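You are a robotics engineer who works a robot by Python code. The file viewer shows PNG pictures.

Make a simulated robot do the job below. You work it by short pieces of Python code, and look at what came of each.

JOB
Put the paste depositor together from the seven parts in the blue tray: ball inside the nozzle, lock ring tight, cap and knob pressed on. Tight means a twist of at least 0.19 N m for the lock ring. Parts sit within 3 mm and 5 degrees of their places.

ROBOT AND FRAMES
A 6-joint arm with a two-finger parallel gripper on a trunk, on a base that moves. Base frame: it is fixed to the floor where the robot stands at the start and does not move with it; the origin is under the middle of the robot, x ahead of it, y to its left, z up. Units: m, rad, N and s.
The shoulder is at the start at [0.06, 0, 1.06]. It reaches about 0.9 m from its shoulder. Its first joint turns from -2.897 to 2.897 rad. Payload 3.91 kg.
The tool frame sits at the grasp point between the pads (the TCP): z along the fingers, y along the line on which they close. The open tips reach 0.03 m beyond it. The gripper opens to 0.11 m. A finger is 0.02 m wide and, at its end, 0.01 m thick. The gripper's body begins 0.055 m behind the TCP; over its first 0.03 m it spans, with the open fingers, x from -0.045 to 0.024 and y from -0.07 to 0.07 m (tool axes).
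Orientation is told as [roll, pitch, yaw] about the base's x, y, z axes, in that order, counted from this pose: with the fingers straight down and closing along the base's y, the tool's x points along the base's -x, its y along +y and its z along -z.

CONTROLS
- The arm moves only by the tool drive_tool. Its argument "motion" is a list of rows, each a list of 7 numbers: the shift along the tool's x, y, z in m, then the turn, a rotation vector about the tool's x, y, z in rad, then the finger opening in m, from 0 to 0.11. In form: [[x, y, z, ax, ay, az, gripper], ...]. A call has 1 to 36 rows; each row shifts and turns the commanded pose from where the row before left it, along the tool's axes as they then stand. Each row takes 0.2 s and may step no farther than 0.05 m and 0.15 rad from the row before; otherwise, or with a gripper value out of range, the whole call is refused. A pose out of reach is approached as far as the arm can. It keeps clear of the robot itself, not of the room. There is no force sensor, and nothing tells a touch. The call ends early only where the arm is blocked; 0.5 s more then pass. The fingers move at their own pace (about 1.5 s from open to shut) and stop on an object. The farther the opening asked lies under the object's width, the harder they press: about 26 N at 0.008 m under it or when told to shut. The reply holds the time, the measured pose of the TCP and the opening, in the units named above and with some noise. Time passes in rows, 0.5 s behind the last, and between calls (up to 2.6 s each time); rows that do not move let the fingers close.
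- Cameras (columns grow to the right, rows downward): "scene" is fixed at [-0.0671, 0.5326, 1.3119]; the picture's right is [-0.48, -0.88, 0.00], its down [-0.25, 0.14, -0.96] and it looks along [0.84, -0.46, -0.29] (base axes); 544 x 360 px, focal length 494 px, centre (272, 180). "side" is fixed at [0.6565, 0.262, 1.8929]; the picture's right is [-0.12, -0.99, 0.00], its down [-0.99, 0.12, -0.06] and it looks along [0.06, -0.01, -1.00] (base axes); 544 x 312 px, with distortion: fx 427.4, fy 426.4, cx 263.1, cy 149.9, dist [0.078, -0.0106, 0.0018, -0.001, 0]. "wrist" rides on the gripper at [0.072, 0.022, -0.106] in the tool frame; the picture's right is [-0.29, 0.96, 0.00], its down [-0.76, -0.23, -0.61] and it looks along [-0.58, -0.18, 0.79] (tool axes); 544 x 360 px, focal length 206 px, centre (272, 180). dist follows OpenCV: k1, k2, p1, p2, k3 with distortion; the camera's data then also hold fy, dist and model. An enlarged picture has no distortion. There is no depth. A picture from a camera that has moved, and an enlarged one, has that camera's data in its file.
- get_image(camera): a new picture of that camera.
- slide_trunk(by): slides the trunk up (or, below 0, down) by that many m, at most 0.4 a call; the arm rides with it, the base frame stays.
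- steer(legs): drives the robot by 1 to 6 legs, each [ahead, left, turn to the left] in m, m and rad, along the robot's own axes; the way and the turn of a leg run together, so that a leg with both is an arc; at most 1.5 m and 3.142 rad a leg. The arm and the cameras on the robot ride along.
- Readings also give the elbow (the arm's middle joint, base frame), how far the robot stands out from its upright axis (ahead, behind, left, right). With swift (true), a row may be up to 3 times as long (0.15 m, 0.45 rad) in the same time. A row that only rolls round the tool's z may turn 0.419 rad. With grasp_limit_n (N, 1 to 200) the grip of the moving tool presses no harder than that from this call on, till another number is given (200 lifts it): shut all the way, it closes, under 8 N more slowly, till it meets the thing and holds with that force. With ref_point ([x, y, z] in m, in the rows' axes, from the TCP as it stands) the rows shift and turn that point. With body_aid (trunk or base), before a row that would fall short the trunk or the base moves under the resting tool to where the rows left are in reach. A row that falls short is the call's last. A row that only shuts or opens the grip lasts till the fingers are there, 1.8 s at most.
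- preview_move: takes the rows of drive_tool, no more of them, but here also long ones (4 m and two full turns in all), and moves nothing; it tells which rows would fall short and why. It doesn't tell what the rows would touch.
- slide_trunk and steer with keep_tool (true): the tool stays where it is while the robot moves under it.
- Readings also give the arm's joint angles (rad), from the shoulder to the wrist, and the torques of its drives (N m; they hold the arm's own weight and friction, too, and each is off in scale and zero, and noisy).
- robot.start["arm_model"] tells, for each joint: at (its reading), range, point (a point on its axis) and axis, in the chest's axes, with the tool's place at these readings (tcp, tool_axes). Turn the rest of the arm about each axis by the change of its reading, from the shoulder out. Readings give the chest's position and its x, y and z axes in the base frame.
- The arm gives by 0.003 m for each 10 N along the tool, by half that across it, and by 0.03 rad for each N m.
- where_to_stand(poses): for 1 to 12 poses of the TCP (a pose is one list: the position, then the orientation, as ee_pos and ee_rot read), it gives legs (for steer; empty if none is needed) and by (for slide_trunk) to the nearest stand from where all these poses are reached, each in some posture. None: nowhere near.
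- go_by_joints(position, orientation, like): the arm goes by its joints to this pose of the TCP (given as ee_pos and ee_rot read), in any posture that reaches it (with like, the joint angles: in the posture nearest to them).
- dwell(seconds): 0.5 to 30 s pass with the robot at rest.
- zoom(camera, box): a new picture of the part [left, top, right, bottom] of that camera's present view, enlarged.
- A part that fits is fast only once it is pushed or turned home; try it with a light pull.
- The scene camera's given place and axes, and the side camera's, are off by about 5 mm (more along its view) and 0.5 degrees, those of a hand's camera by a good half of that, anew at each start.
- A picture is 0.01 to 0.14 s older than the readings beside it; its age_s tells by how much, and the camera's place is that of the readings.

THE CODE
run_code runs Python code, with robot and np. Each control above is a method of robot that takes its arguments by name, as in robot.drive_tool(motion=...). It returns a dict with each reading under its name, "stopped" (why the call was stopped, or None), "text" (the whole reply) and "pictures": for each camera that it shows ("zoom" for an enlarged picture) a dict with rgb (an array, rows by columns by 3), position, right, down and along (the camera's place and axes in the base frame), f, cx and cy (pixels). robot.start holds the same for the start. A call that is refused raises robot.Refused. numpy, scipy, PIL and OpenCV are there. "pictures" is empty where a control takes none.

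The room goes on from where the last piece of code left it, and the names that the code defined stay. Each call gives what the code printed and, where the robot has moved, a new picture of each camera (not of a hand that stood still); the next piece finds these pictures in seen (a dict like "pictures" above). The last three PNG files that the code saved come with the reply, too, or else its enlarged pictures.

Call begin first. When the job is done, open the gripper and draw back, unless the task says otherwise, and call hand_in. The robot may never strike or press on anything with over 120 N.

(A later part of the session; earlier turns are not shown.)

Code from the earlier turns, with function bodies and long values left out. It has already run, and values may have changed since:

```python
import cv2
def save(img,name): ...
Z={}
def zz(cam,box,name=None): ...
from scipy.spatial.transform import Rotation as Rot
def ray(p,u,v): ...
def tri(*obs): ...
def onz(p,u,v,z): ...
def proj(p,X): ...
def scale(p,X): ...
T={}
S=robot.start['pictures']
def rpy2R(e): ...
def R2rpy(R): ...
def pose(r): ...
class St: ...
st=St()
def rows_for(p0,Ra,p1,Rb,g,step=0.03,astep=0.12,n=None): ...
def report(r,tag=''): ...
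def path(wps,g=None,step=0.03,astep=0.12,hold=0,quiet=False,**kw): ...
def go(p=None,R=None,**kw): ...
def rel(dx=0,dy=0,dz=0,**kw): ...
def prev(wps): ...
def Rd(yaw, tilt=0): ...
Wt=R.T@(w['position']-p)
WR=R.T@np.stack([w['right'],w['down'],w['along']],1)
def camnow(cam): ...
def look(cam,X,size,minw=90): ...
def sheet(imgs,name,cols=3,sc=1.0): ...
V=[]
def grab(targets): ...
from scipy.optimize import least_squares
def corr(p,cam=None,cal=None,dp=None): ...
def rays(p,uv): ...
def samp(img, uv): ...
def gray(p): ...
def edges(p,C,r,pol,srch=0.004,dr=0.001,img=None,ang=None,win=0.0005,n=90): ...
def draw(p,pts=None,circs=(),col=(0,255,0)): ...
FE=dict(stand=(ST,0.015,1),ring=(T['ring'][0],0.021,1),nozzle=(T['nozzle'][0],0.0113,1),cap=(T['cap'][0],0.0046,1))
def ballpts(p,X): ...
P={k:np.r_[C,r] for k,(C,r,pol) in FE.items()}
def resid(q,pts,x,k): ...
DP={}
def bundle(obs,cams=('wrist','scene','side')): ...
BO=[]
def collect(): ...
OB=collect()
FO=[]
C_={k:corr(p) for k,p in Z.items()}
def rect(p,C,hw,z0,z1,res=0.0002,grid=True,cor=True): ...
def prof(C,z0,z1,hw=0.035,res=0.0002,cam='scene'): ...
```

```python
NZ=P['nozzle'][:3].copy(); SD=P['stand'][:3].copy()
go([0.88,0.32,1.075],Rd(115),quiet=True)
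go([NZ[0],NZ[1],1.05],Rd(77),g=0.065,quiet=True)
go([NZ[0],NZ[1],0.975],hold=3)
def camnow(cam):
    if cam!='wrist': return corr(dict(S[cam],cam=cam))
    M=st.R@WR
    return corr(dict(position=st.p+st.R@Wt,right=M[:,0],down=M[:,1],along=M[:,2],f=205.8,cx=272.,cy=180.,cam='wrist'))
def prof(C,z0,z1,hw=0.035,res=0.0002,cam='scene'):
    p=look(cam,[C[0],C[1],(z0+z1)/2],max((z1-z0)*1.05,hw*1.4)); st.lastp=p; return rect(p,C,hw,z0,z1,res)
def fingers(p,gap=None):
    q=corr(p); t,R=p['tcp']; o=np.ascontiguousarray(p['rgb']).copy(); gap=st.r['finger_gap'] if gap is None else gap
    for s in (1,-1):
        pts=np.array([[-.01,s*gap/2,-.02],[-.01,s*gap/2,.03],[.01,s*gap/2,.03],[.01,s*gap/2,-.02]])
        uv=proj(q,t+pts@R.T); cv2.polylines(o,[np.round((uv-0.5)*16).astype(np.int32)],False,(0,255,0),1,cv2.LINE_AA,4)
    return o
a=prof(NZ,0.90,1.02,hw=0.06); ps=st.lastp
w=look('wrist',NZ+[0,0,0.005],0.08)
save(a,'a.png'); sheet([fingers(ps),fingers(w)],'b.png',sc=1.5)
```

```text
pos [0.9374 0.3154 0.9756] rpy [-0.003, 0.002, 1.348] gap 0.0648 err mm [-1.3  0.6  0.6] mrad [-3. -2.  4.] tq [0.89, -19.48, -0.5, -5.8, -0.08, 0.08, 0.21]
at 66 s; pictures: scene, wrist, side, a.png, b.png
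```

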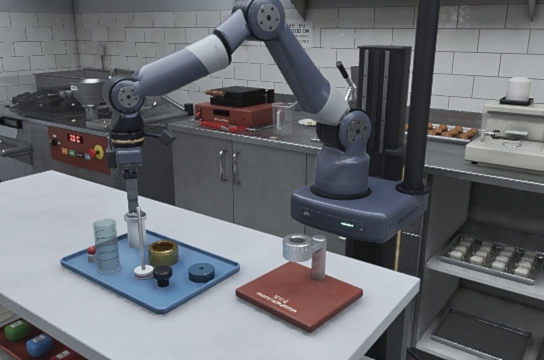

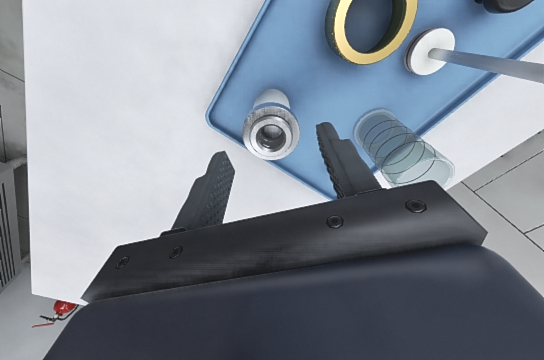

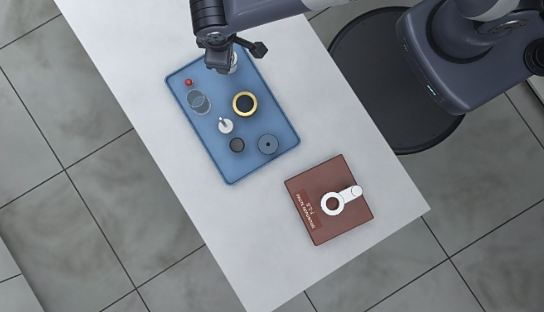

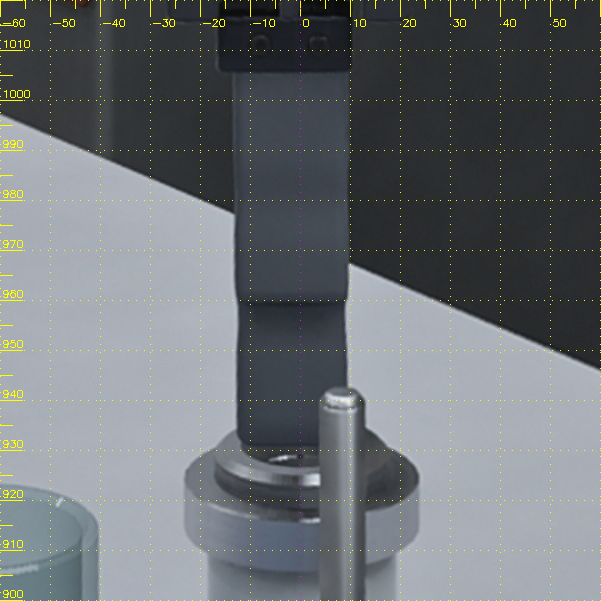

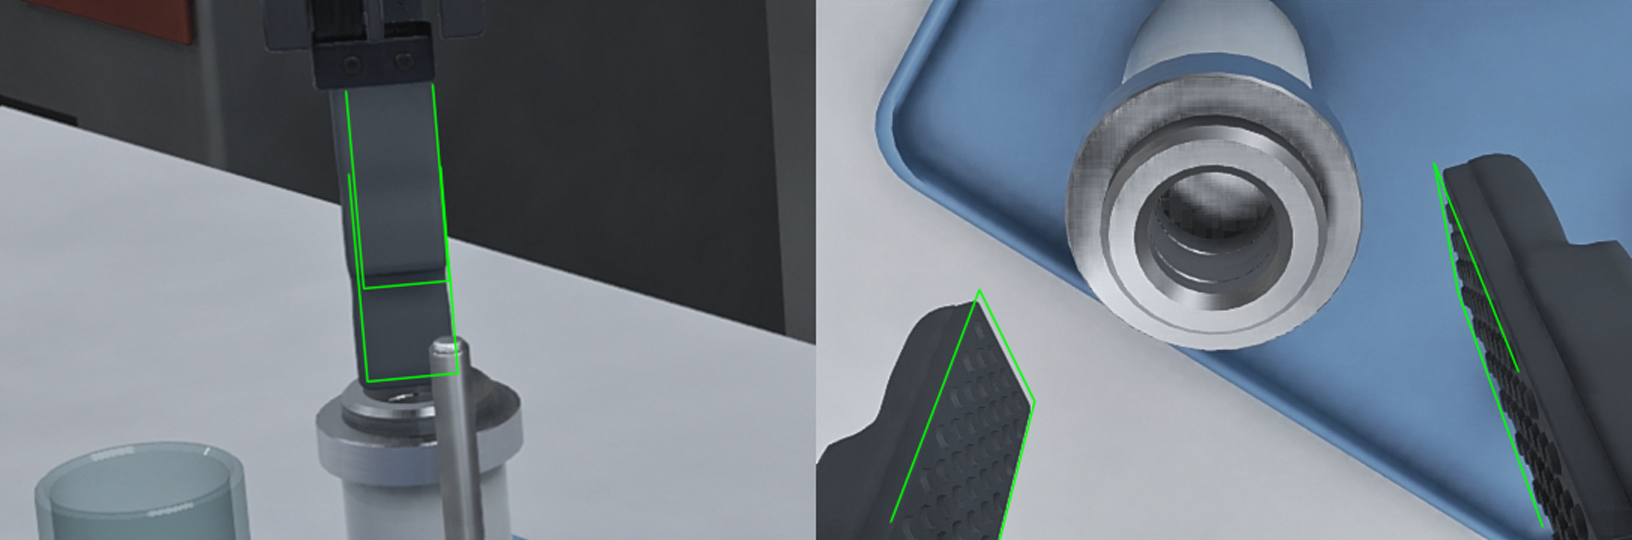

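```python
A=[];B=[]
for i,v in enumerate(V):
    p=list(v['z'].values())[0]; M=np.stack([p['right'],p['down'],p['along']],1)
    t,R=v['tcp']; tc,Rc=v['cmd']
    a=R.T@(p['position']-t); e=Rot.from_matrix(WR.T@R.T@M).as_rotvec()
    A.append(np.r_[a,e])
    tc2=p['position']-M@WR.T@np.array([0.072,0.022,-0.106])
    print(i,np.round(a*1000,1),np.round(e*1000,1),'| cam-derived tcp - cmd',np.round((tc2-tc)*1000,1),' read-cmd',np.round((t-tc)*1000,1),'dp',np.round(DP.get(i,np.zeros(6))*1000,1))
A=np.array(A); print(A.mean(0)*1000,A.std(0)*1000)
```

```text
0 [  73.4   21.5 -105.4] [0. 0. 0.] | cam-derived tcp - cmd [ 1.1 -1.3 -1.8]  read-cmd [ 0.  -0.2 -1.2] dp [ 0.2  0.5  0.6  0.5 -0.5 -1.3]
1 [  72.1   21.5 -106.7] [ 0.1 -2.5  1.4] | cam-derived tcp - cmd [ 0.6 -0.5 -1.3]  read-cmd [-0.2 -0.6 -1.9] dp [ 0.6 -0.3 -0.  -0.3 -0.6  0.1]
2 [  72.    22.3 -106.7] [ 0.6 -2.6 -2.7] | cam-derived tcp - cmd [ 0.3 -2.1 -0.4]  read-cmd [ 0.4 -1.9 -1.1] dp [ 0.6  0.6  0.4  0.2 -0.2 -0. ]
3 [  72.2   23.  -107.6] [-1.8 -2.6 -1.9] | cam-derived tcp - cmd [-0.4 -0.9  1. ]  read-cmd [-0.1 -1.4 -0.8] dp [-0.   0.1 -0.1  0.1  0.2  0.4]
4 [  73.6   20.  -107.5] [-0.6 -1.5  1.9] | cam-derived tcp - cmd [2.8 0.2 0.7]  read-cmd [ 0.7 -1.5 -0.9] dp [-0.5 -0.7 -0.4 -0.5  0.4 -0.2]
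5 [  73.2   22.7 -105.6] [ 3.1  0.7 -0. ] | cam-derived tcp - cmd [ 1.5  0.2 -0.4]  read-cmd [-0.3  0.1  0.2] dp [-0.4  0.5  0.2  0.2  0.1  0. ]
6 [  73.1   23.1 -106. ] [ 1.6 -2.7 -0.8] | cam-derived tcp - cmd [ 1.4  0.5 -1. ]  read-cmd [ 0.3 -0.7 -0.9] dp [-0.2 -0.3  0.3 -0.1  0.1  0. ]
7 [  72.6   21.2 -107. ] [-0.1  0.8 -1.1] | cam-derived tcp - cmd [ 1.5 -0.8  0.1]  read-cmd [ 0.3 -0.9 -0.5] dp [ 0.4 -0.  -0.4 -0.  -0.1 -0. ]
8 [  70.2   19.9 -105.8] [-0.4 -3.4  1.3] | cam-derived tcp - cmd [ 1.7  0.9 -0.1]  read-cmd [ 0.1 -1.7  0.1] dp [-0.6 -1.3  0.1 -1.3  0.5  0.8]
9 [  71.5   21.5 -107.1] [ 1.3 -2.9  0.2] | cam-derived tcp - cmd [-0.5  0.3  0.8]  read-cmd [-1.1 -0.3 -0.2] dp [ 0.5  0.4 -0.5  0.2 -0.4  0.2]
10 [  70.9   21.1 -106.3] [-0.9 -1.4 -0.1] | cam-derived tcp - cmd [-0.7  0.   1.3]  read-cmd [-2.2  0.   0.9] dp [-0.2  0.4 -0.3  1.  -0.1 -1.6]
11 [  72.9   20.7 -104.7] [ 0.1 -0.   1.1] | cam-derived tcp - cmd [-0.7  1.5 -0.6]  read-cmd [-1.1 -0.1  0.7] dp [ 0.6  0.4  0.6  0.3 -0.5  1.4]
12 [  70.4   21.8 -106.4] [ 3.4 -2.8  0.9] | cam-derived tcp - cmd [-0.6  1.   1.4]  read-cmd [-0.8  0.   0.7] dp [ 0.3 -0.2 -0.1 -0.2 -0.2 -0.1]
13 [  74.    20.9 -107.2] [ 0.5 -0.7  1.1] | cam-derived tcp - cmd [2.3 1.2 0. ]  read-cmd [-0.4  0.9 -0.1] dp [-1.2 -0.2 -0.1  0.5  0.5 -0. ]
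[  72.3067   21.5189 -106.4229    0.4907   -1.5504    0.0839] [1.1554 0.9599 0.8264 1.3834 1.3962 1.2889]
at 66 s; pictures: none, as the robot has not moved
```

```python
Wt=A.mean(0)[:3].copy(); u_,s_,vt_=np.linalg.svd(WR); WR=(u_@vt_)@Rot.from_rotvec(A.mean(0)[3:]).as_matrix()
def fuse(p):
    if p['cam']!='wrist' or p.get('fused'): return p
    M=np.stack([p['right'],p['down'],p['along']],1); u,s,vt=np.linalg.svd(M); M=u@vt
    R2=M@WR.T; t2=p['position']-R2@Wt; t,R=p['tcp']
    Rm=Rot.from_matrix([R,R2]).mean().as_matrix(); tm=(t+t2)/2
    M=Rm@WR; p.update(position=tm+Rm@Wt,right=M[:,0],down=M[:,1],along=M[:,2],tcp=(tm,Rm),fused=True); return p
for v in V:
    for p in v['z'].values(): fuse(p)
_look=look
def look(cam,X,size,minw=90):
    p=_look(cam,X,size,minw); return None if p is None else fuse(p)
bundle(OB+BO+FO)
for i in sorted(DP):
    p=list(V[i]['z'].values())[0]; print(i,'true-cmd',np.round((p['tcp'][0]+DP[i][:3]-V[i]['cmd'][0])*1000,1))
```

```text
wrist [ 0.52  0.24  3.47  2.18 -3.2  -0.98] sd [0.24 0.57 0.6  0.89 0.83 0.83]
scene [-1.5   1.7  -7.36 -7.19  4.82 -1.83] sd [2.77 2.48 2.28 2.67 3.08 1.72]
side [ 1.33  3.08  6.81  4.44 -3.78  0.61] sd [1.93 2.41 1.17 2.44 1.93 0.94]
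ball [904.02 414.08 878.29   8.44] sd [0.31 0.33 0.85 0.03]
cap [735.02 243.5  872.43   4.68] sd [0.2  0.19 0.8  0.02]
nozzle [938.18 314.25 931.06  12.1 ] sd [0.29 0.29 0.82 0.03]
ring [835.63 286.93 887.68  21.69] sd [0.23 0.23 0.8  0.03]
stand [584.89 123.41 965.73  14.91] sd [0.2  0.2  0.82 0.03]
rms [(0, 'stand', 0.04), (0, 'ring', 0.08), (0, 'nozzle', 0.03), (0, 'cap', 0.04), (1, 'ring', 0.1), (1, 'nozzle', 0.02), (1, 'cap', 0.07), (2, 'stand', 0.03), (2, 'cap', 0.05), (3, 'stand', 0.03), (3, 'cap', 0.05), (4, 'stand', 0.03), (4, 'cap', 0.04), (5, 'stand', 0.04), (6, 'stand', 0.03), (7, 'stand', 0.04), (8, 'ring', 0.05), (8, 'nozzle', 0.03), (8, 'cap', 0.05), (9, 'ring', 0.04), (9, 'nozzle', 0.03), (10, 'ring', 0.05), (10, 'nozzle', 0.04), (11, 'ring', 0.04), (11, 'nozzle', 0.02), (11, 'cap', 0.06), (13, 'stand', 0.03), (13, 'cap', 0.07), (8, 'ball', 0.1), (9, 'ball', 0.05), (10, 'ball', 0.07), (11, 'ball', 0.13), (12, 'ball', 0.04), (None, 'stand', 0.08), (None, 'stand', 0.05), (None, 'ring', 0.14), (None, 'ring', 0.04), (None, 'nozzle', 0.06), (None, 'cap', 0.12), (None, 'cap', 0.08), (None, 'ball', 0.39), (None, 'ball', 0.12)]
dp rms [0.33 0.3  0.17 0.32 0.28 0.67]
0 true-cmd [ 0.2 -0.7 -1.6]
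1 true-cmd [ 0.3 -0.9 -1.6]
2 true-cmd [ 0.4 -1.2 -0.6]
3 true-cmd [-0.2 -0.6 -0. ]
4 true-cmd [ 1.2 -1.  -0.2]
5 true-cmd [ 0.6 -0.1 -0.3]
6 true-cmd [ 1.  -0.6 -1. ]
7 true-cmd [ 0.6 -1.  -0.5]
8 true-cmd [ 0.1 -0.8 -0.2]
9 true-cmd [-0.7  0.4 -0.1]
10 true-cmd [-1.3  0.5  0.7]
11 true-cmd [-0.7  0.7 -0.2]
12 true-cmd [-1.1  0.6  0.8]
13 true-cmd [-0.3  0.3 -0.3]
at 66 s; pictures: none, as the robot has not moved
```

```python
def fitc(p,C,r,pol=1,freez=True,srch=0.004,ang=None,img=None,dr=0.00025,pr=True,win=0.0005,freer=False):
    q=corr(p); C=np.array(C[:3],float)
    pts,Cb,rb,s=edges(q,C,r,pol,srch=srch,dr=dr,ang=ang,img=img,win=win)
    def f(x): return resid(q,pts,np.r_[x[:2],x[2] if freez else C[2],x[3] if freer else r],'c')
    sol=least_squares(lambda x:np.r_[f(x),1e-3*(x[2]-C[2]),1e-3*(x[3]-r)],np.r_[Cb,r],loss='soft_l1',f_scale=0.0001,x_scale=0.001)
    X=sol.x[:3].copy(); 
    if not freez: X[2]=C[2]
    p['pts']=pts; p['rfit']=sol.x[3]
    t,R=p['tcp']
    if pr: print(p['cam'],'world',np.round(X*1000,2),'rel',np.round((X-t)*1000,2),'tool',np.round(R.T@(X-t)*1000,2),'r',round(sol.x[3]*1000,2),'score',round(s,1),len(pts),'rms',round(float(np.sqrt(np.mean(f(sol.x)**2)))*1000,3))
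    return X
NZ=P['nozzle'][:3].copy(); SD=P['stand'][:3].copy()
w=look('wrist',NZ,0.07); X=fitc(w,NZ,P['nozzle'][3]); X2=fitc(w,NZ,P['nozzle'][3],freez=False)
d=X-w['tcp'][0]
go([st.p[0]+d[0],st.p[1]+d[1],st.p[2]+d[2]+0.016],step=0.01,hold=2)
w=look('wrist',NZ,0.07); X=fitc(w,NZ,P['nozzle'][3]); X2=fitc(w,NZ,P['nozzle'][3],freez=False)
a=prof(NZ,0.89,0.97,hw=0.05); ps=st.lastp
save(a,'a.png'); sheet([fingers(ps),fingers(w)],'b.png',sc=1.5)
```

```text
wrist world [937.93 314.18 931.11] rel [  0.68  -1.5  -44.09] tool [ 1.22 -0.84 44.1 ] r 12.1 score 23.7 86 rms 0.033
wrist world [937.94 314.21 931.06] rel [  0.7   -1.48 -44.14] tool [ 1.2  -0.85 44.15] r 12.1 score 23.7 86 rms 0.034
 pos [0.94   0.3134 0.9473] rpy [-0.003, 0.004, 1.348] gap 0.0648 err mm [0.7 0.1 0.4] mrad [-5. -2.  4.] tq [0.87, -19.57, -0.42, -5.68, -0.14, 0.07, 0.24] 
wrist world [938.45 313.9  931.52] rel [ -1.07  -0.23 -16.15] tool [ 0.4   1.05 16.14] r 12.1 score 22.1 84 rms 0.03
wrist world [938.58 314.13 931.06] rel [ -0.94   0.   -16.6 ] tool [ 0.15  0.98 16.6 ] r 12.1 score 22.1 84 rms 0.052
at 68 s; pictures: scene, wrist, side, a.png, b.png
```

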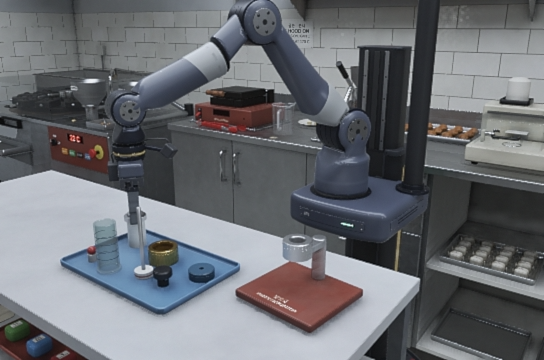

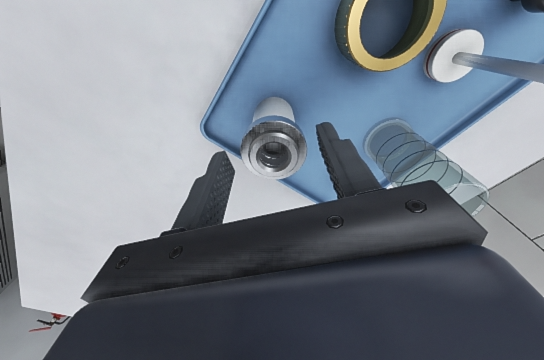

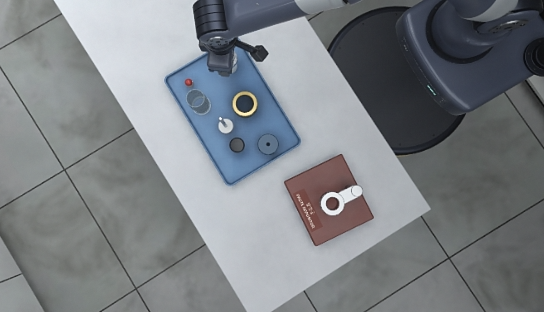

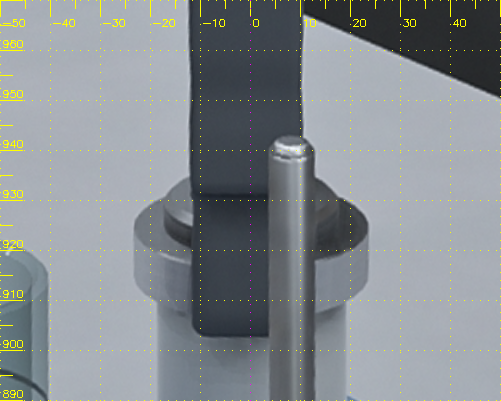

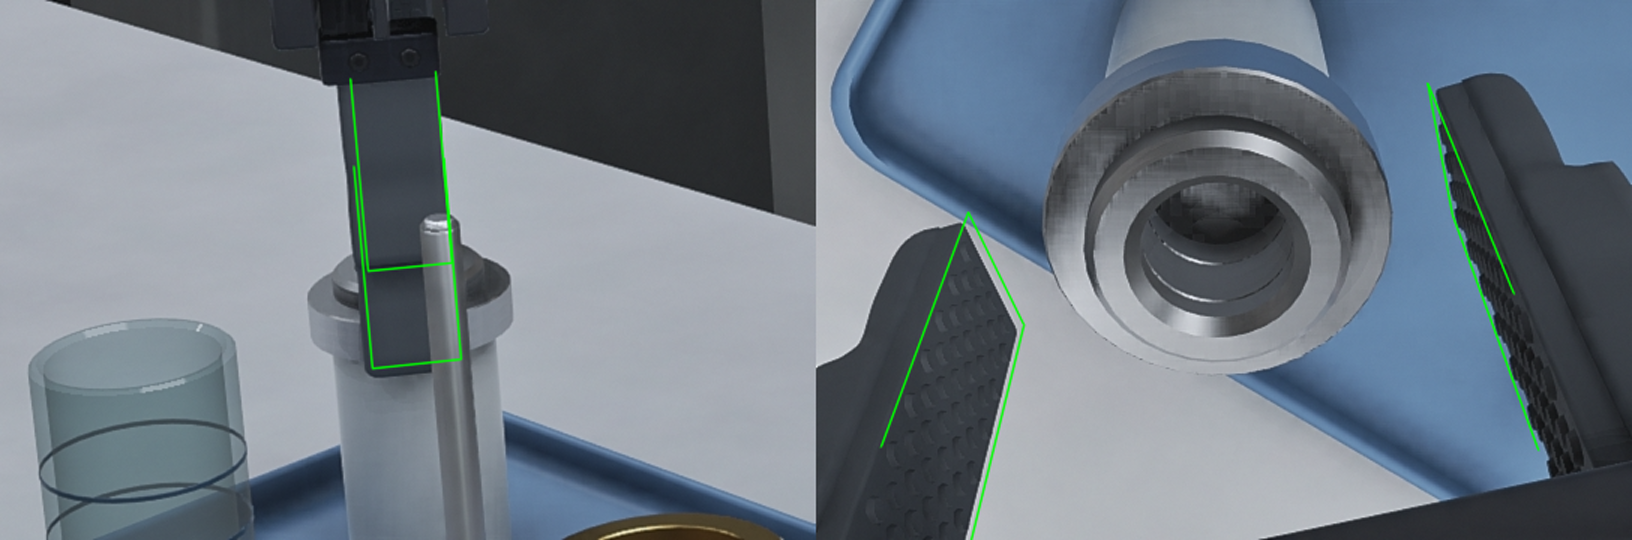

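```python
rel(dx=-0.0005,dz=-0.0003,hold=1)
r=go(g=0.0,hold=3,grasp_limit_n=20)
w=look('wrist',NZ,0.07); X=fitc(w,NZ,P['nozzle'][3])
rel(dz=0.01,step=0.004)
a=prof(NZ,0.84,0.97,hw=0.04)
w=look('wrist',NZ+[0,0,0.01],0.07); X=fitc(w,NZ+[0,0,0.01],P['nozzle'][3])
save(a,'a.png')
```

```text
pos [0.9386 0.3132 0.9462] rpy [-0.003, 0.002, 1.348] gap 0.0648 err mm [-0.2 -0.1 -0.4] mrad [-3. -2.  4.] tq [0.74, -18.97, -0.45, -5.53, -0.1, 0.05, 0.24] 
 pos [0.9389 0.3133 0.9462] rpy [0.001, 0.004, 1.348] gap 0.0464 err mm [ 0.1 -0.  -0.4] mrad [-4.  2.  4.] tq [0.97, -19.52, -0.53, -5.74, -0.16, 0.22, 0.23] 
wrist world [939.01 313.07 930.85] rel [ -0.21  -0.71 -15.36] tool [ 0.68  0.02 15.36] r 12.1 score 21.8 84 rms 0.036
 pos [0.9383 0.3137 0.9572] rpy [0.001, 0.004, 1.348] gap 0.0464 err mm [-0.5  0.4  0.6] mrad [-4.  2.  4.] tq [0.72, -20.46, -0.63, -6.28, -0.08, 0.21, 0.26] 
wrist world [937.64 312.88 941.96] rel [ -0.2   -0.73 -15.36] tool [ 0.7   0.01 15.36] r 12.1 score 21.6 82 rms 0.038
at 71 s; pictures: scene, wrist, side, a.png
```

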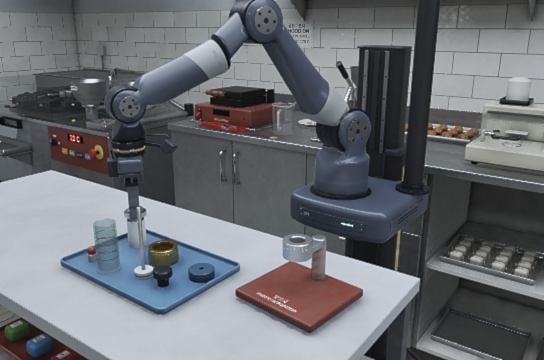

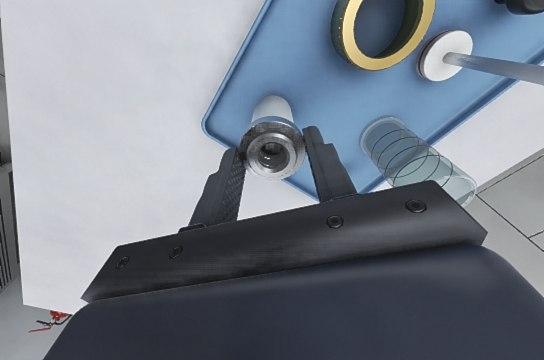

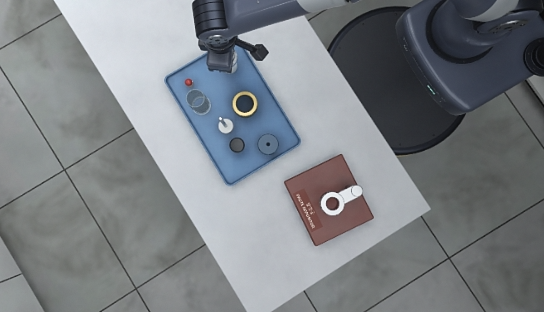

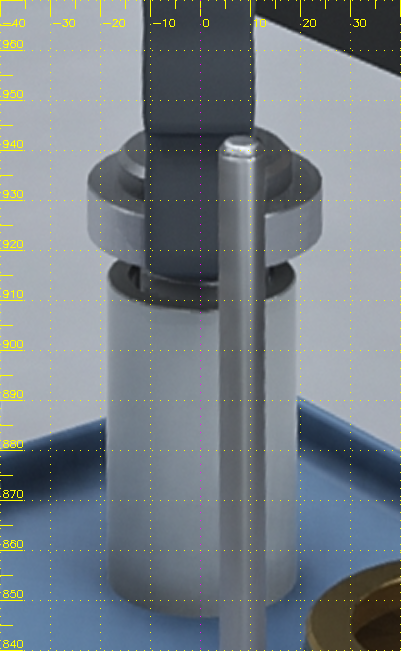

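```python
rel(dz=0.07,step=0.008,quiet=True)
rel(dz=0.06,step=0.02,quiet=True)
go([SD[0],SD[1],1.09],Rd(58),hold=3)
a=prof(SD,0.92,1.09,hw=0.04,res=0.00022)
save(a,'a.png')
```

```text
pos [0.585  0.1216 1.0889] rpy [0.0, -0.002, 1.016] gap 0.0464 err mm [ 0.1 -1.8 -1.1] mrad [ 2. -1.  4.] tq [1.23, -17.37, -0.5, -7.71, -0.08, -0.06, 0.18]
at 78 s; pictures: scene, wrist, side, a.png
```

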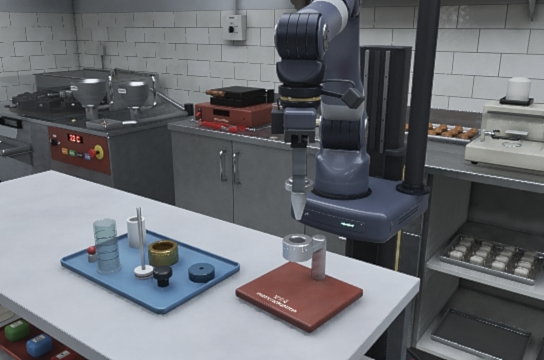

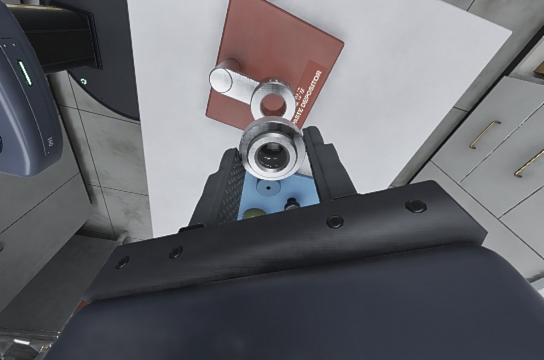

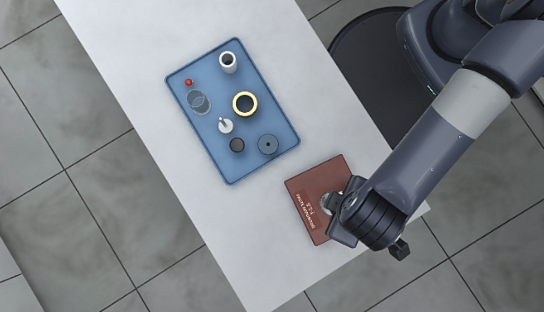

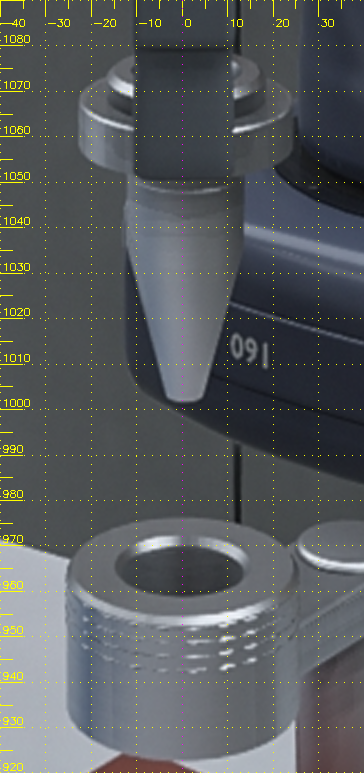

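```python
def held(zt,r,pol=1,size=0.07,**kw):
    C=st.p+st.R@np.array([0,0,zt]); w=look('wrist',C,size); t,R=w['tcp']; X=fitc(w,t+R@np.array([0,0,zt]),r,pol,**kw); st.wh=w; return X-t
def target(C,r,pol=1,size=0.07,**kw):
    w=look('wrist',C,size); X=fitc(w,C,r,pol,**kw); st.wt=w; return X-w['tcp'][0]
h=held(0.0154,P['nozzle'][3]); t_=target(SD,P['stand'][3],freez=False); t2=target(SD,P['stand'][3])
d=t_-h; print(d)
rel(d[0],d[1],-0.045,step=0.012,hold=2)
h=held(0.0154,P['nozzle'][3])
w=look('wrist',SD,0.09)
a=prof(SD,0.92,1.04,hw=0.04,res=0.00018); save(a,'a.png')
save(draw(corr(w),None,[(SD,0.0149),(SD-[0,0,0.0015],0.0254),(SD-[0,0,0.03],0.0254)]),'b.png')
```

```text
wrist world [ 584.83  121.89 1073.54] rel [ -0.36  -0.56 -15.35] tool [ 0.68  0.01 15.35] r 12.1 score 24.2 89 rms 0.039
wrist world [584.77 123.16 965.73] rel [  -0.43    0.71 -123.16] tool [ -0.26   0.71 123.16] r 14.91 score 18.4 68 rms 0.056
wrist world [584.92 123.3  965.01] rel [  -0.28    0.85 -123.87] tool [ -0.45   0.65 123.87] r 14.91 score 18.4 68 rms 0.039
[-0.0001  0.0013 -0.1078]
 pos [0.586  0.1257 1.0449] rpy [0.0, -0.002, 1.016] gap 0.0464 err mm [ 1.2  1.  -0.1] mrad [ 2. -1.  4.] tq [1.22, -17.86, -0.53, -7.31, -0.05, 0.1, 0.22] 
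wrist world [ 584.99  125.35 1029.45] rel [ -0.35  -0.57 -15.32] tool [ 0.69  0.01 15.32] r 12.1 score 24.3 89 rms 0.041
at 80 s; pictures: scene, wrist, side, a.png, b.png
```

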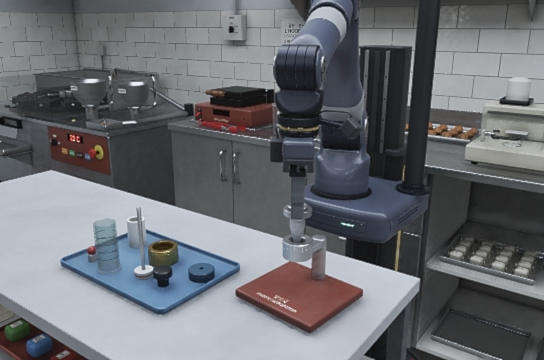

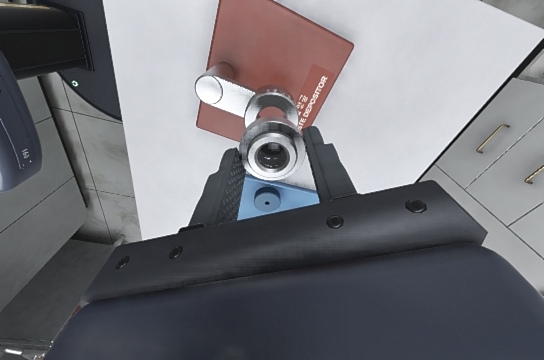

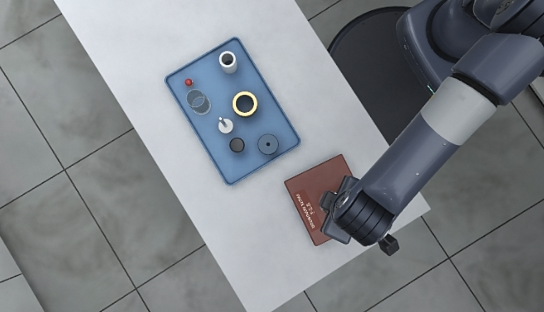

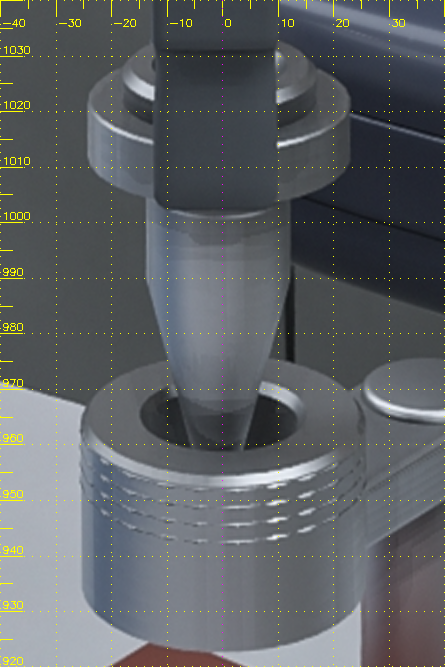

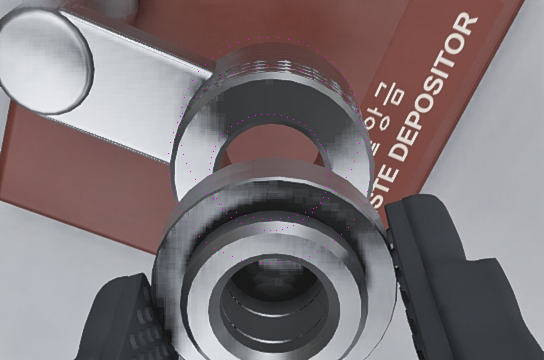

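```python
t_=target(SD,P['stand'][3],freez=False,ang=np.arange(238-75,238+76,3.)); d=t_-h; print(d)
rel(d[0]*0.7,d[1]*0.7,-0.02,step=0.007,hold=2)
h=held(0.0154,P['nozzle'][3])
a=prof(SD,0.92,1.02,hw=0.04,res=0.00018); save(a,'a.png')
w=look('wrist',SD,0.09)
save(draw(corr(w),None,[(SD,0.0149),(SD-[0,0,0.0015],0.0254),(SD-[0,0,0.03],0.0254)]),'b.png')
```

```text
wrist world [585.39 124.75 965.73] rel [  0.05  -1.17 -79.05] tool [ 1.07 -0.61 79.05] r 14.91 score 8.4 22 rms 0.173
[ 0.0004 -0.0006 -0.0637]
 pos [0.5846 0.1243 1.0246] rpy [0.0, -0.002, 1.016] gap 0.0464 err mm [-0.5  0.  -0.4] mrad [ 2. -1.  4.] tq [0.77, -18.41, -0.74, -6.94, -0.11, 0.08, 0.22] 
wrist world [ 584.4   124.03 1008.94] rel [ -0.37  -0.56 -15.34] tool [ 0.69  0.01 15.33] r 12.1 score 24.3 89 rms 0.039
at 81 s; pictures: scene, wrist, side, a.png, b.png
```

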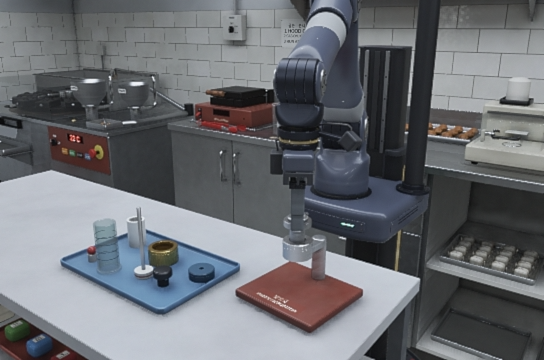

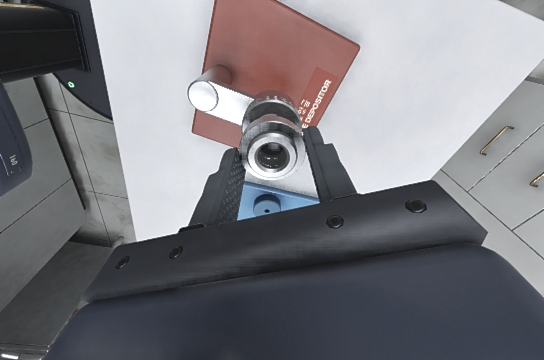

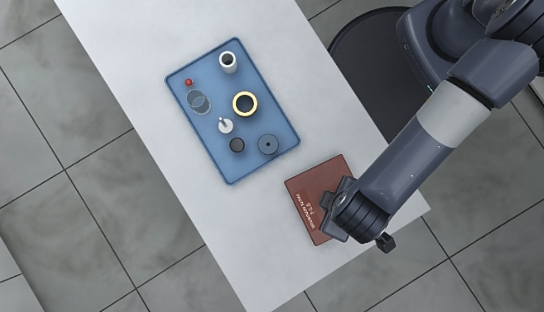

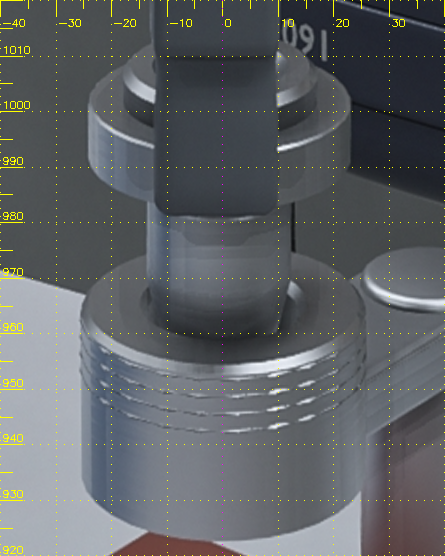

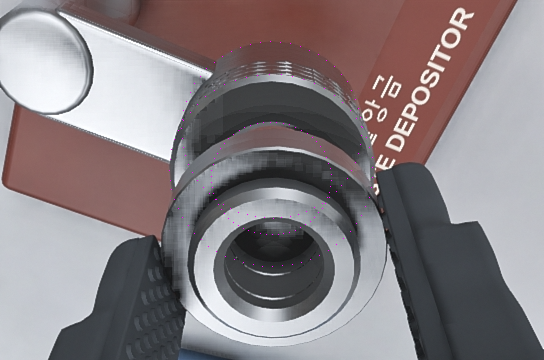

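```python
def az(a): return np.array([np.cos(np.radians(a)),np.sin(np.radians(a)),0])
RT=az(238); FW=az(-32)   # scene view: right and forward at the stand
go(st.p+RT*0.0005+[0,0,-0.012],step=0.004,hold=1); h=held(0.0154,P['nozzle'][3])
rel(dz=-0.014,step=0.004,hold=1); h=held(0.0154,P['nozzle'][3])
a=prof(SD,0.91,1.0,hw=0.04,res=0.00015); save(a,'a.png')
```

```text
pos [0.5846 0.1231 1.0122] rpy [0.0, -0.002, 1.016] gap 0.0464 err mm [-0.2 -0.7 -0.8] mrad [ 2. -1.  4.] tq [0.6, -18.71, -0.56, -7.08, -0.14, 0.13, 0.28] 
wrist world [584.42 123.15 996.4 ] rel [ -0.35  -0.56 -15.36] tool [ 0.68  0.01 15.36] r 12.1 score 24.3 90 rms 0.039
 pos [0.5841 0.1223 0.9985] rpy [0.0, -0.002, 1.016] gap 0.0464 err mm [-0.7 -1.5 -0.5] mrad [ 2. -1.  4.] tq [0.57, -18.27, -0.49, -7.05, -0.09, 0.08, 0.25] 
wrist world [584.36 122.64 983.08] rel [ -0.35  -0.56 -15.35] tool [ 0.68  0.01 15.35] r 12.1 score 24.3 89 rms 0.039
at 83 s; pictures: scene, wrist, side, a.png
```

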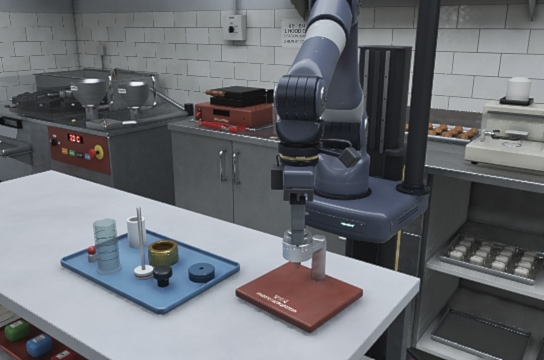

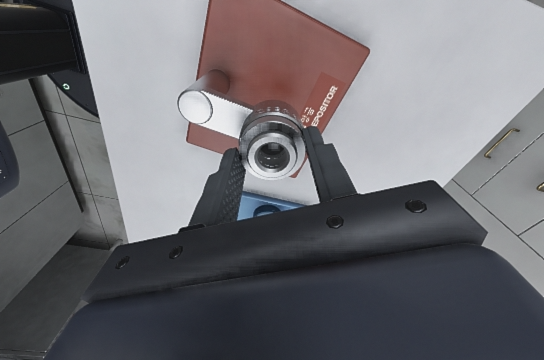

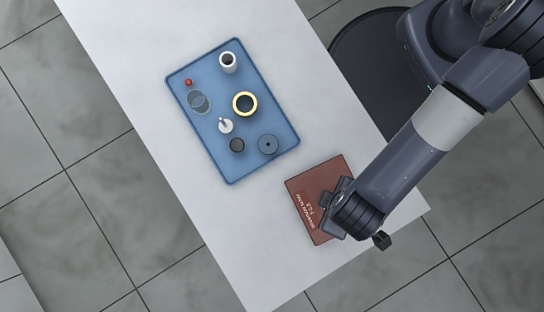

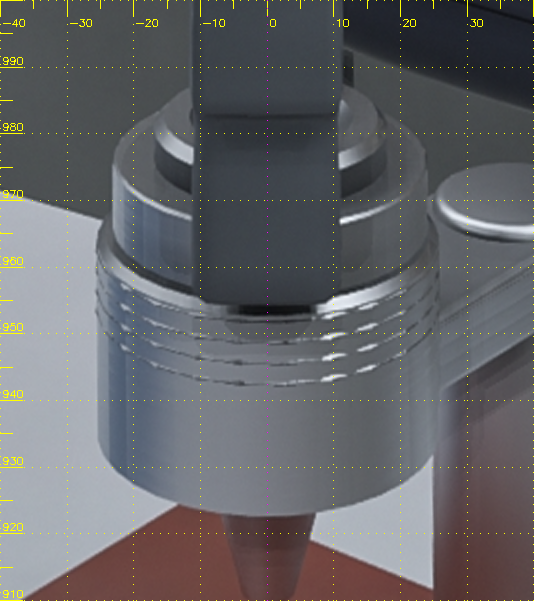

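```python
go(st.p-RT*0.0002+[0,0,-0.003],step=0.0015,hold=2); h=held(0.0154,P['nozzle'][3])
go(g=0.062,hold=1)
rel(dz=0.04,step=0.015,hold=2)
NS=SD+[0,0,0.015]
t_=target(NS,P['nozzle'][3])
a=prof(SD,0.89,1.0,hw=0.04,res=0.00015); save(a,'a.png'); save(st.wt['rgb'],'b.png')
```

```text
pos [0.5846 0.1227 0.998 ] rpy [0.002, 0.0, 1.017] gap 0.0464 err mm [-0.3 -1.3  2. ] mrad [1. 2. 5.] tq [1.48, -16.29, -0.62, -5.45, -0.32, -0.09, 0.24] 
wrist world [585.4  122.78 981.63] rel [ -0.24  -0.43 -15.59] tool [ 0.5  -0.04 15.59] r 12.1 score 24.2 89 rms 0.033
 pos [0.5849 0.1236 0.9961] rpy [0.002, 0.0, 1.017] gap 0.0623 err mm [-0.  -0.4  0.1] mrad [1. 2. 5.] tq [0.78, -17.36, -0.52, -5.88, -0.07, 0.09, 0.26] 
 pos [0.5853 0.1228 1.0362] rpy [0.002, -0.002, 1.017] gap 0.0623 err mm [ 0.4 -1.2  0.2] mrad [3. 1. 5.] tq [0.78, -16.42, -0.5, -6.14, -0.08, 0.03, 0.24] 
wrist world [585.59 123.5  981.85] rel [  0.58  -0.01 -54.42] tool [-0.18 -0.58 54.42] r 12.1 score 24.6 90 rms 0.035
at 86 s; pictures: scene, wrist, side, a.png, b.png
```

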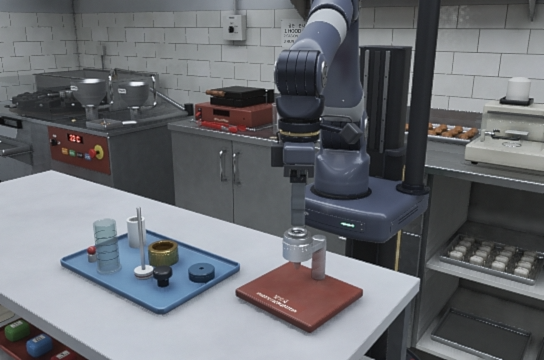

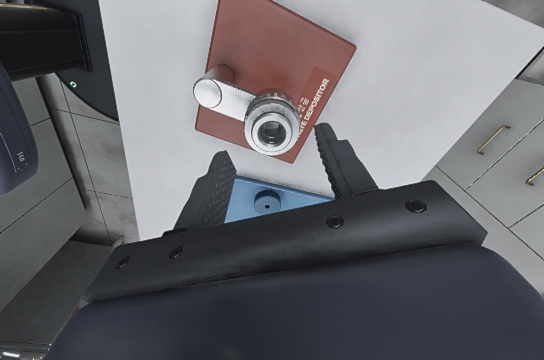

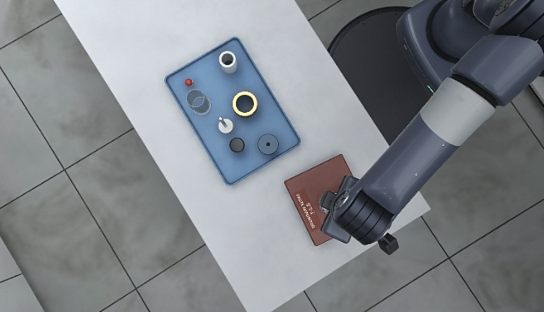

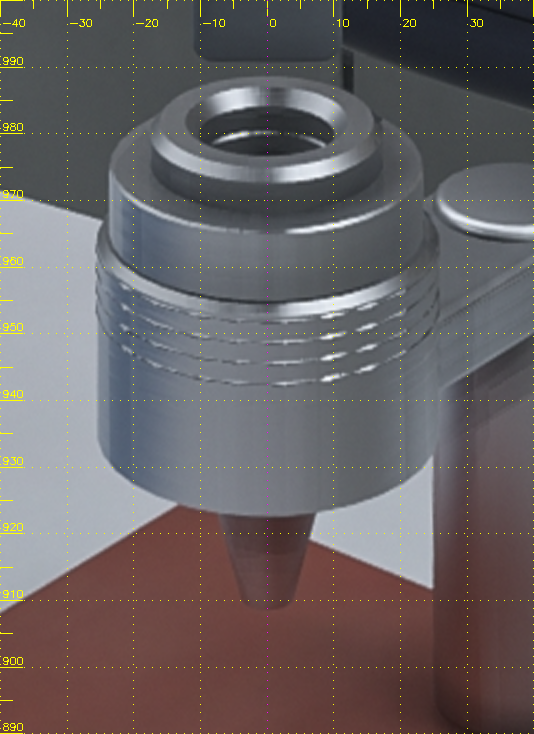

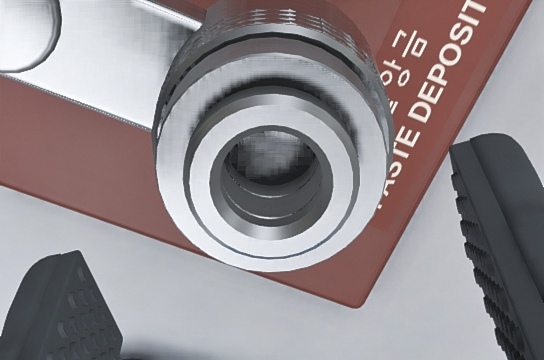

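```python
NS=np.array([SD[0],SD[1],0.9817]); BL=P['ball'][:3].copy()
def fitball(p,X0,pr=True):
    q=corr(p); pts=ballpts(q,X0)
    s=least_squares(lambda x:resid(q,pts,np.r_[x,P['ball'][3]],'ball'),X0,loss='soft_l1',f_scale=0.0001,x_scale=0.001); X=s.x; t,R=p['tcp']
    o=q['position']; Xz=o+(X-o)*(X0[2]-o[2])/(X[2]-o[2])
    if pr: print('ball world',np.round(X*1000,2),'tool',np.round(R.T@(X-t)*1000,2),'| fixed z',np.round(Xz*1000,2),'tool',np.round(R.T@(Xz-t)*1000,2))
    return X,Xz
rel(dz=0.04,quiet=True)
go([BL[0],BL[1],1.07],Rd(65),g=0.035,quiet=True)
go([BL[0],BL[1],0.935],step=0.02,hold=2)
w=look('wrist',BL,0.05); X,Xz=fitball(w,BL); save(fingers(w),'b.png')
save(prof(BL,0.85,1.03,hw=0.08,res=0.0003),'a.png')
```

```text
pos [0.902  0.4138 0.9334] rpy [-0.004, 0.003, 1.136] gap 0.0353 err mm [-2.  -0.3 -1.6] mrad [-4. -2.  2.] tq [1.0, -23.47, -0.56, -6.23, -0.07, 0.02, 0.2] 
ball world [902.69 412.61 879.37] tool [ 1.35 -1.19 53.41] | fixed z [903.03 412.97 878.29] tool [ 0.88 -1.34 54.49]
at 93 s; pictures: scene, wrist, side, b.png, a.png
```

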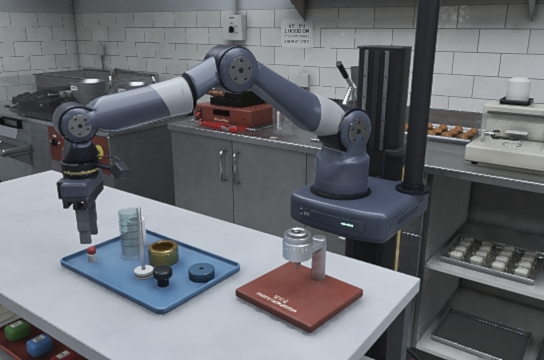

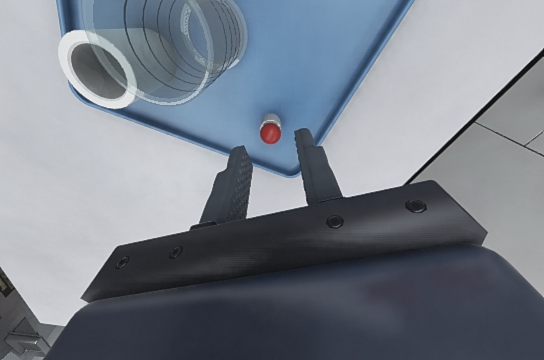

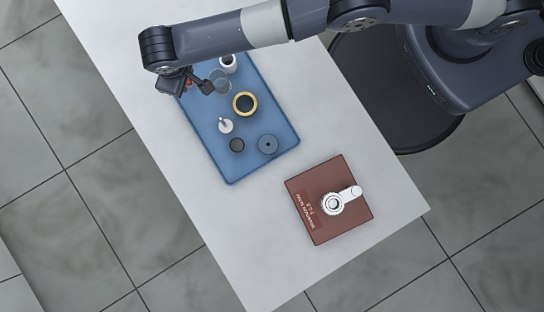

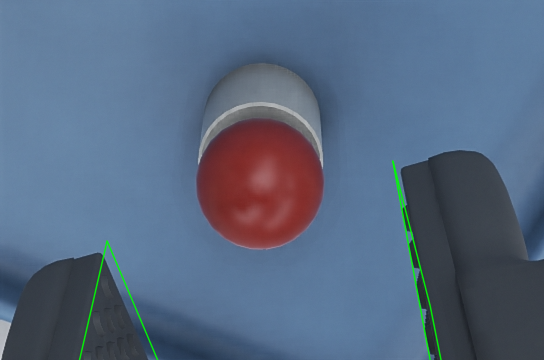

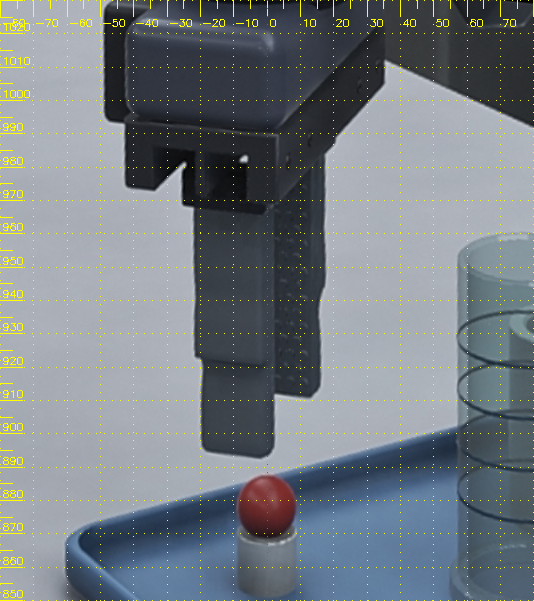

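```python
a=look('scene',[0.86,0.33,0.91],0.22); b=look('side',[0.85,0.33,0.88],0.25)
r=robot.dwell(seconds=2.0); report(r)
c=look('scene',[0.86,0.33,0.91],0.22)
w=dict(robot.get_image(camera='wrist')['pictures']['wrist'])
sheet([a,c],'a.png',sc=1.5); save(cv2.resize(b['rgb'],None,fx=1.5,fy=1.5),'b.png')
print(np.abs(a['rgb'].astype(float)-c['rgb']).mean())
```

```text
pos [0.902  0.4139 0.9337] rpy [-0.004, 0.003, 1.136] gap 0.0353 err mm [-2.  -0.2 -1.3] mrad [-4. -2.  2.] tq [0.85, -23.27, -0.64, -6.36, -0.08, 0.02, 0.23] 
1.6311563861655773
at 95 s; pictures: scene, wrist, side, a.png, b.png
```

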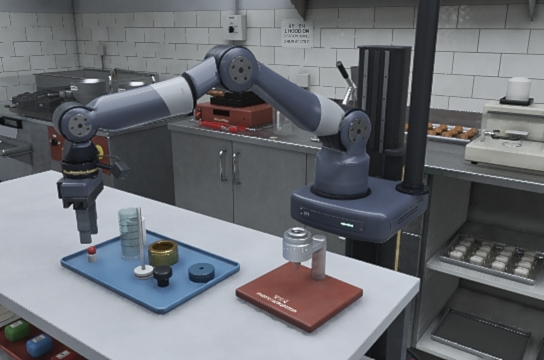

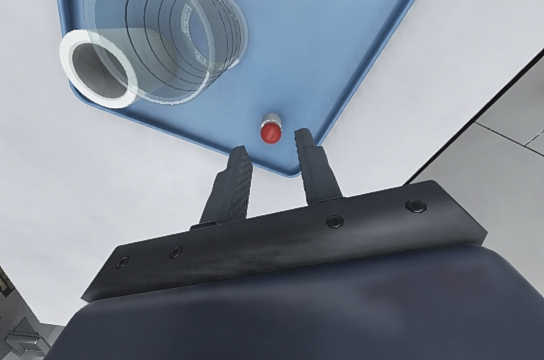

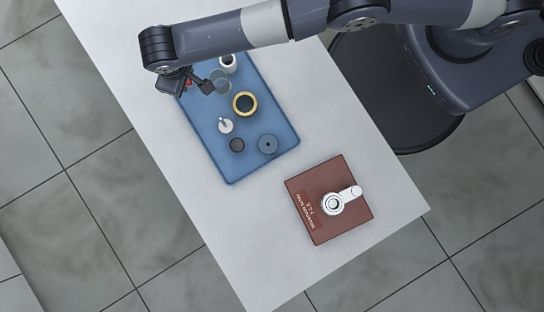

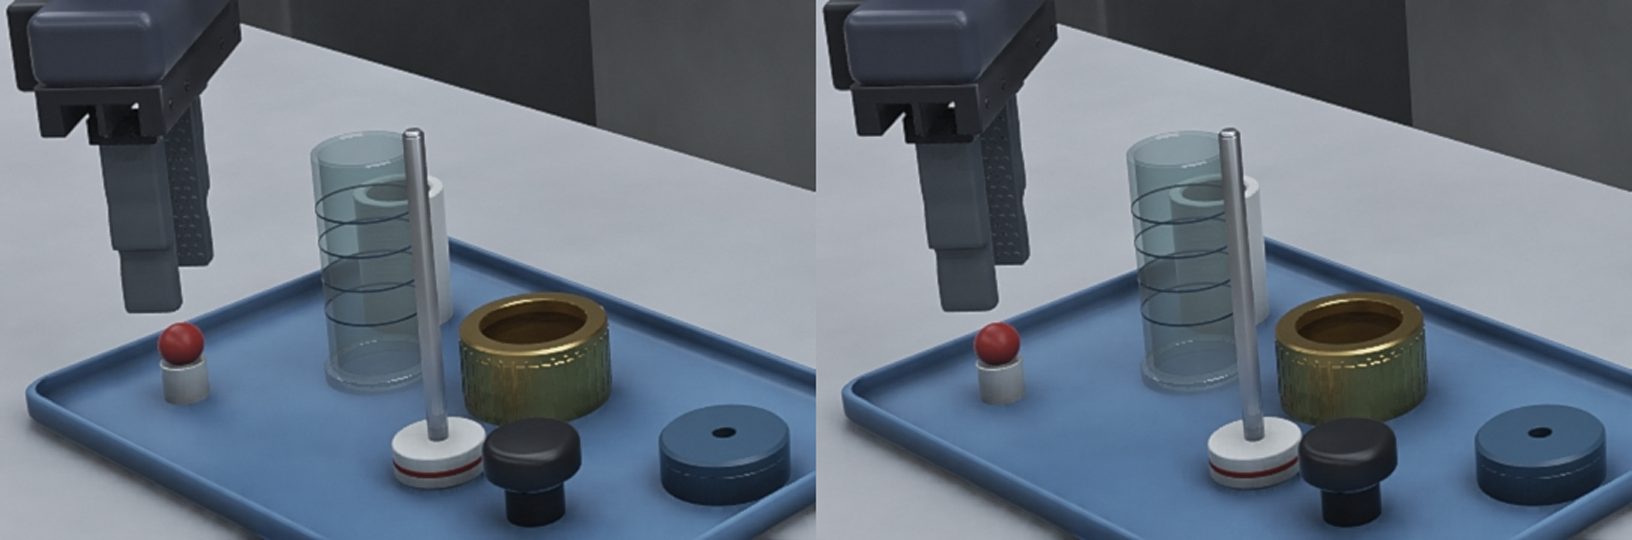

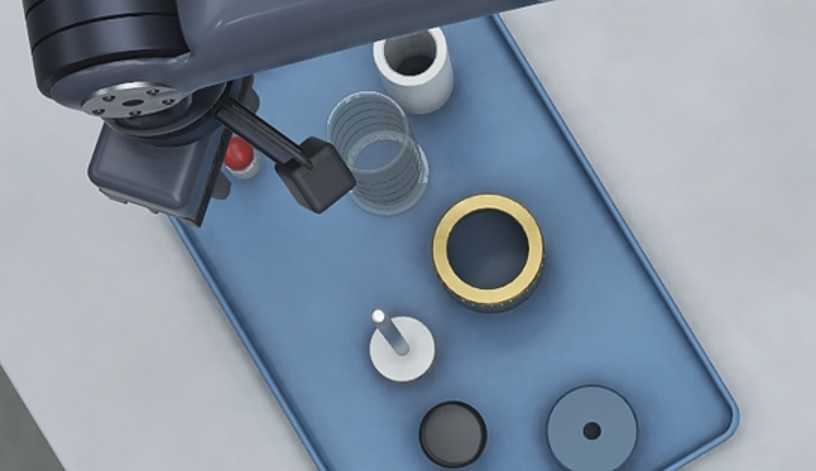

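```python
w=look('wrist',BL,0.05); X,Xz=fitball(w,BL); d=Xz-w['tcp'][0]
go(st.p+[d[0],d[1],d[2]+0.0245],step=0.01,hold=2)
w=look('wrist',BL,0.05); X,Xz=fitball(w,BL); save(fingers(w),'b.png')
save(prof(BL,0.85,0.92,hw=0.04,res=0.00015),'a.png')
```

```text
ball world [902.31 412.83 879.2 ] tool [ 1.35 -0.77 53.87] | fixed z [902.59 413.13 878.29] tool [ 0.95 -0.9  54.78]
 pos [0.903  0.4128 0.904 ] rpy [-0.004, 0.003, 1.136] gap 0.0353 err mm [-1.6  0.2 -0.7] mrad [-4. -2.  2.] tq [0.7, -23.78, -0.49, -6.29, -0.13, 0.04, 0.24] 
ball world [904.89 414.08 878.41] tool [-1.02 -0.81 25.39] | fixed z [904.94 414.13 878.29] tool [-1.09 -0.83 25.51]
at 96 s; pictures: scene, wrist, side, b.png, a.png
```

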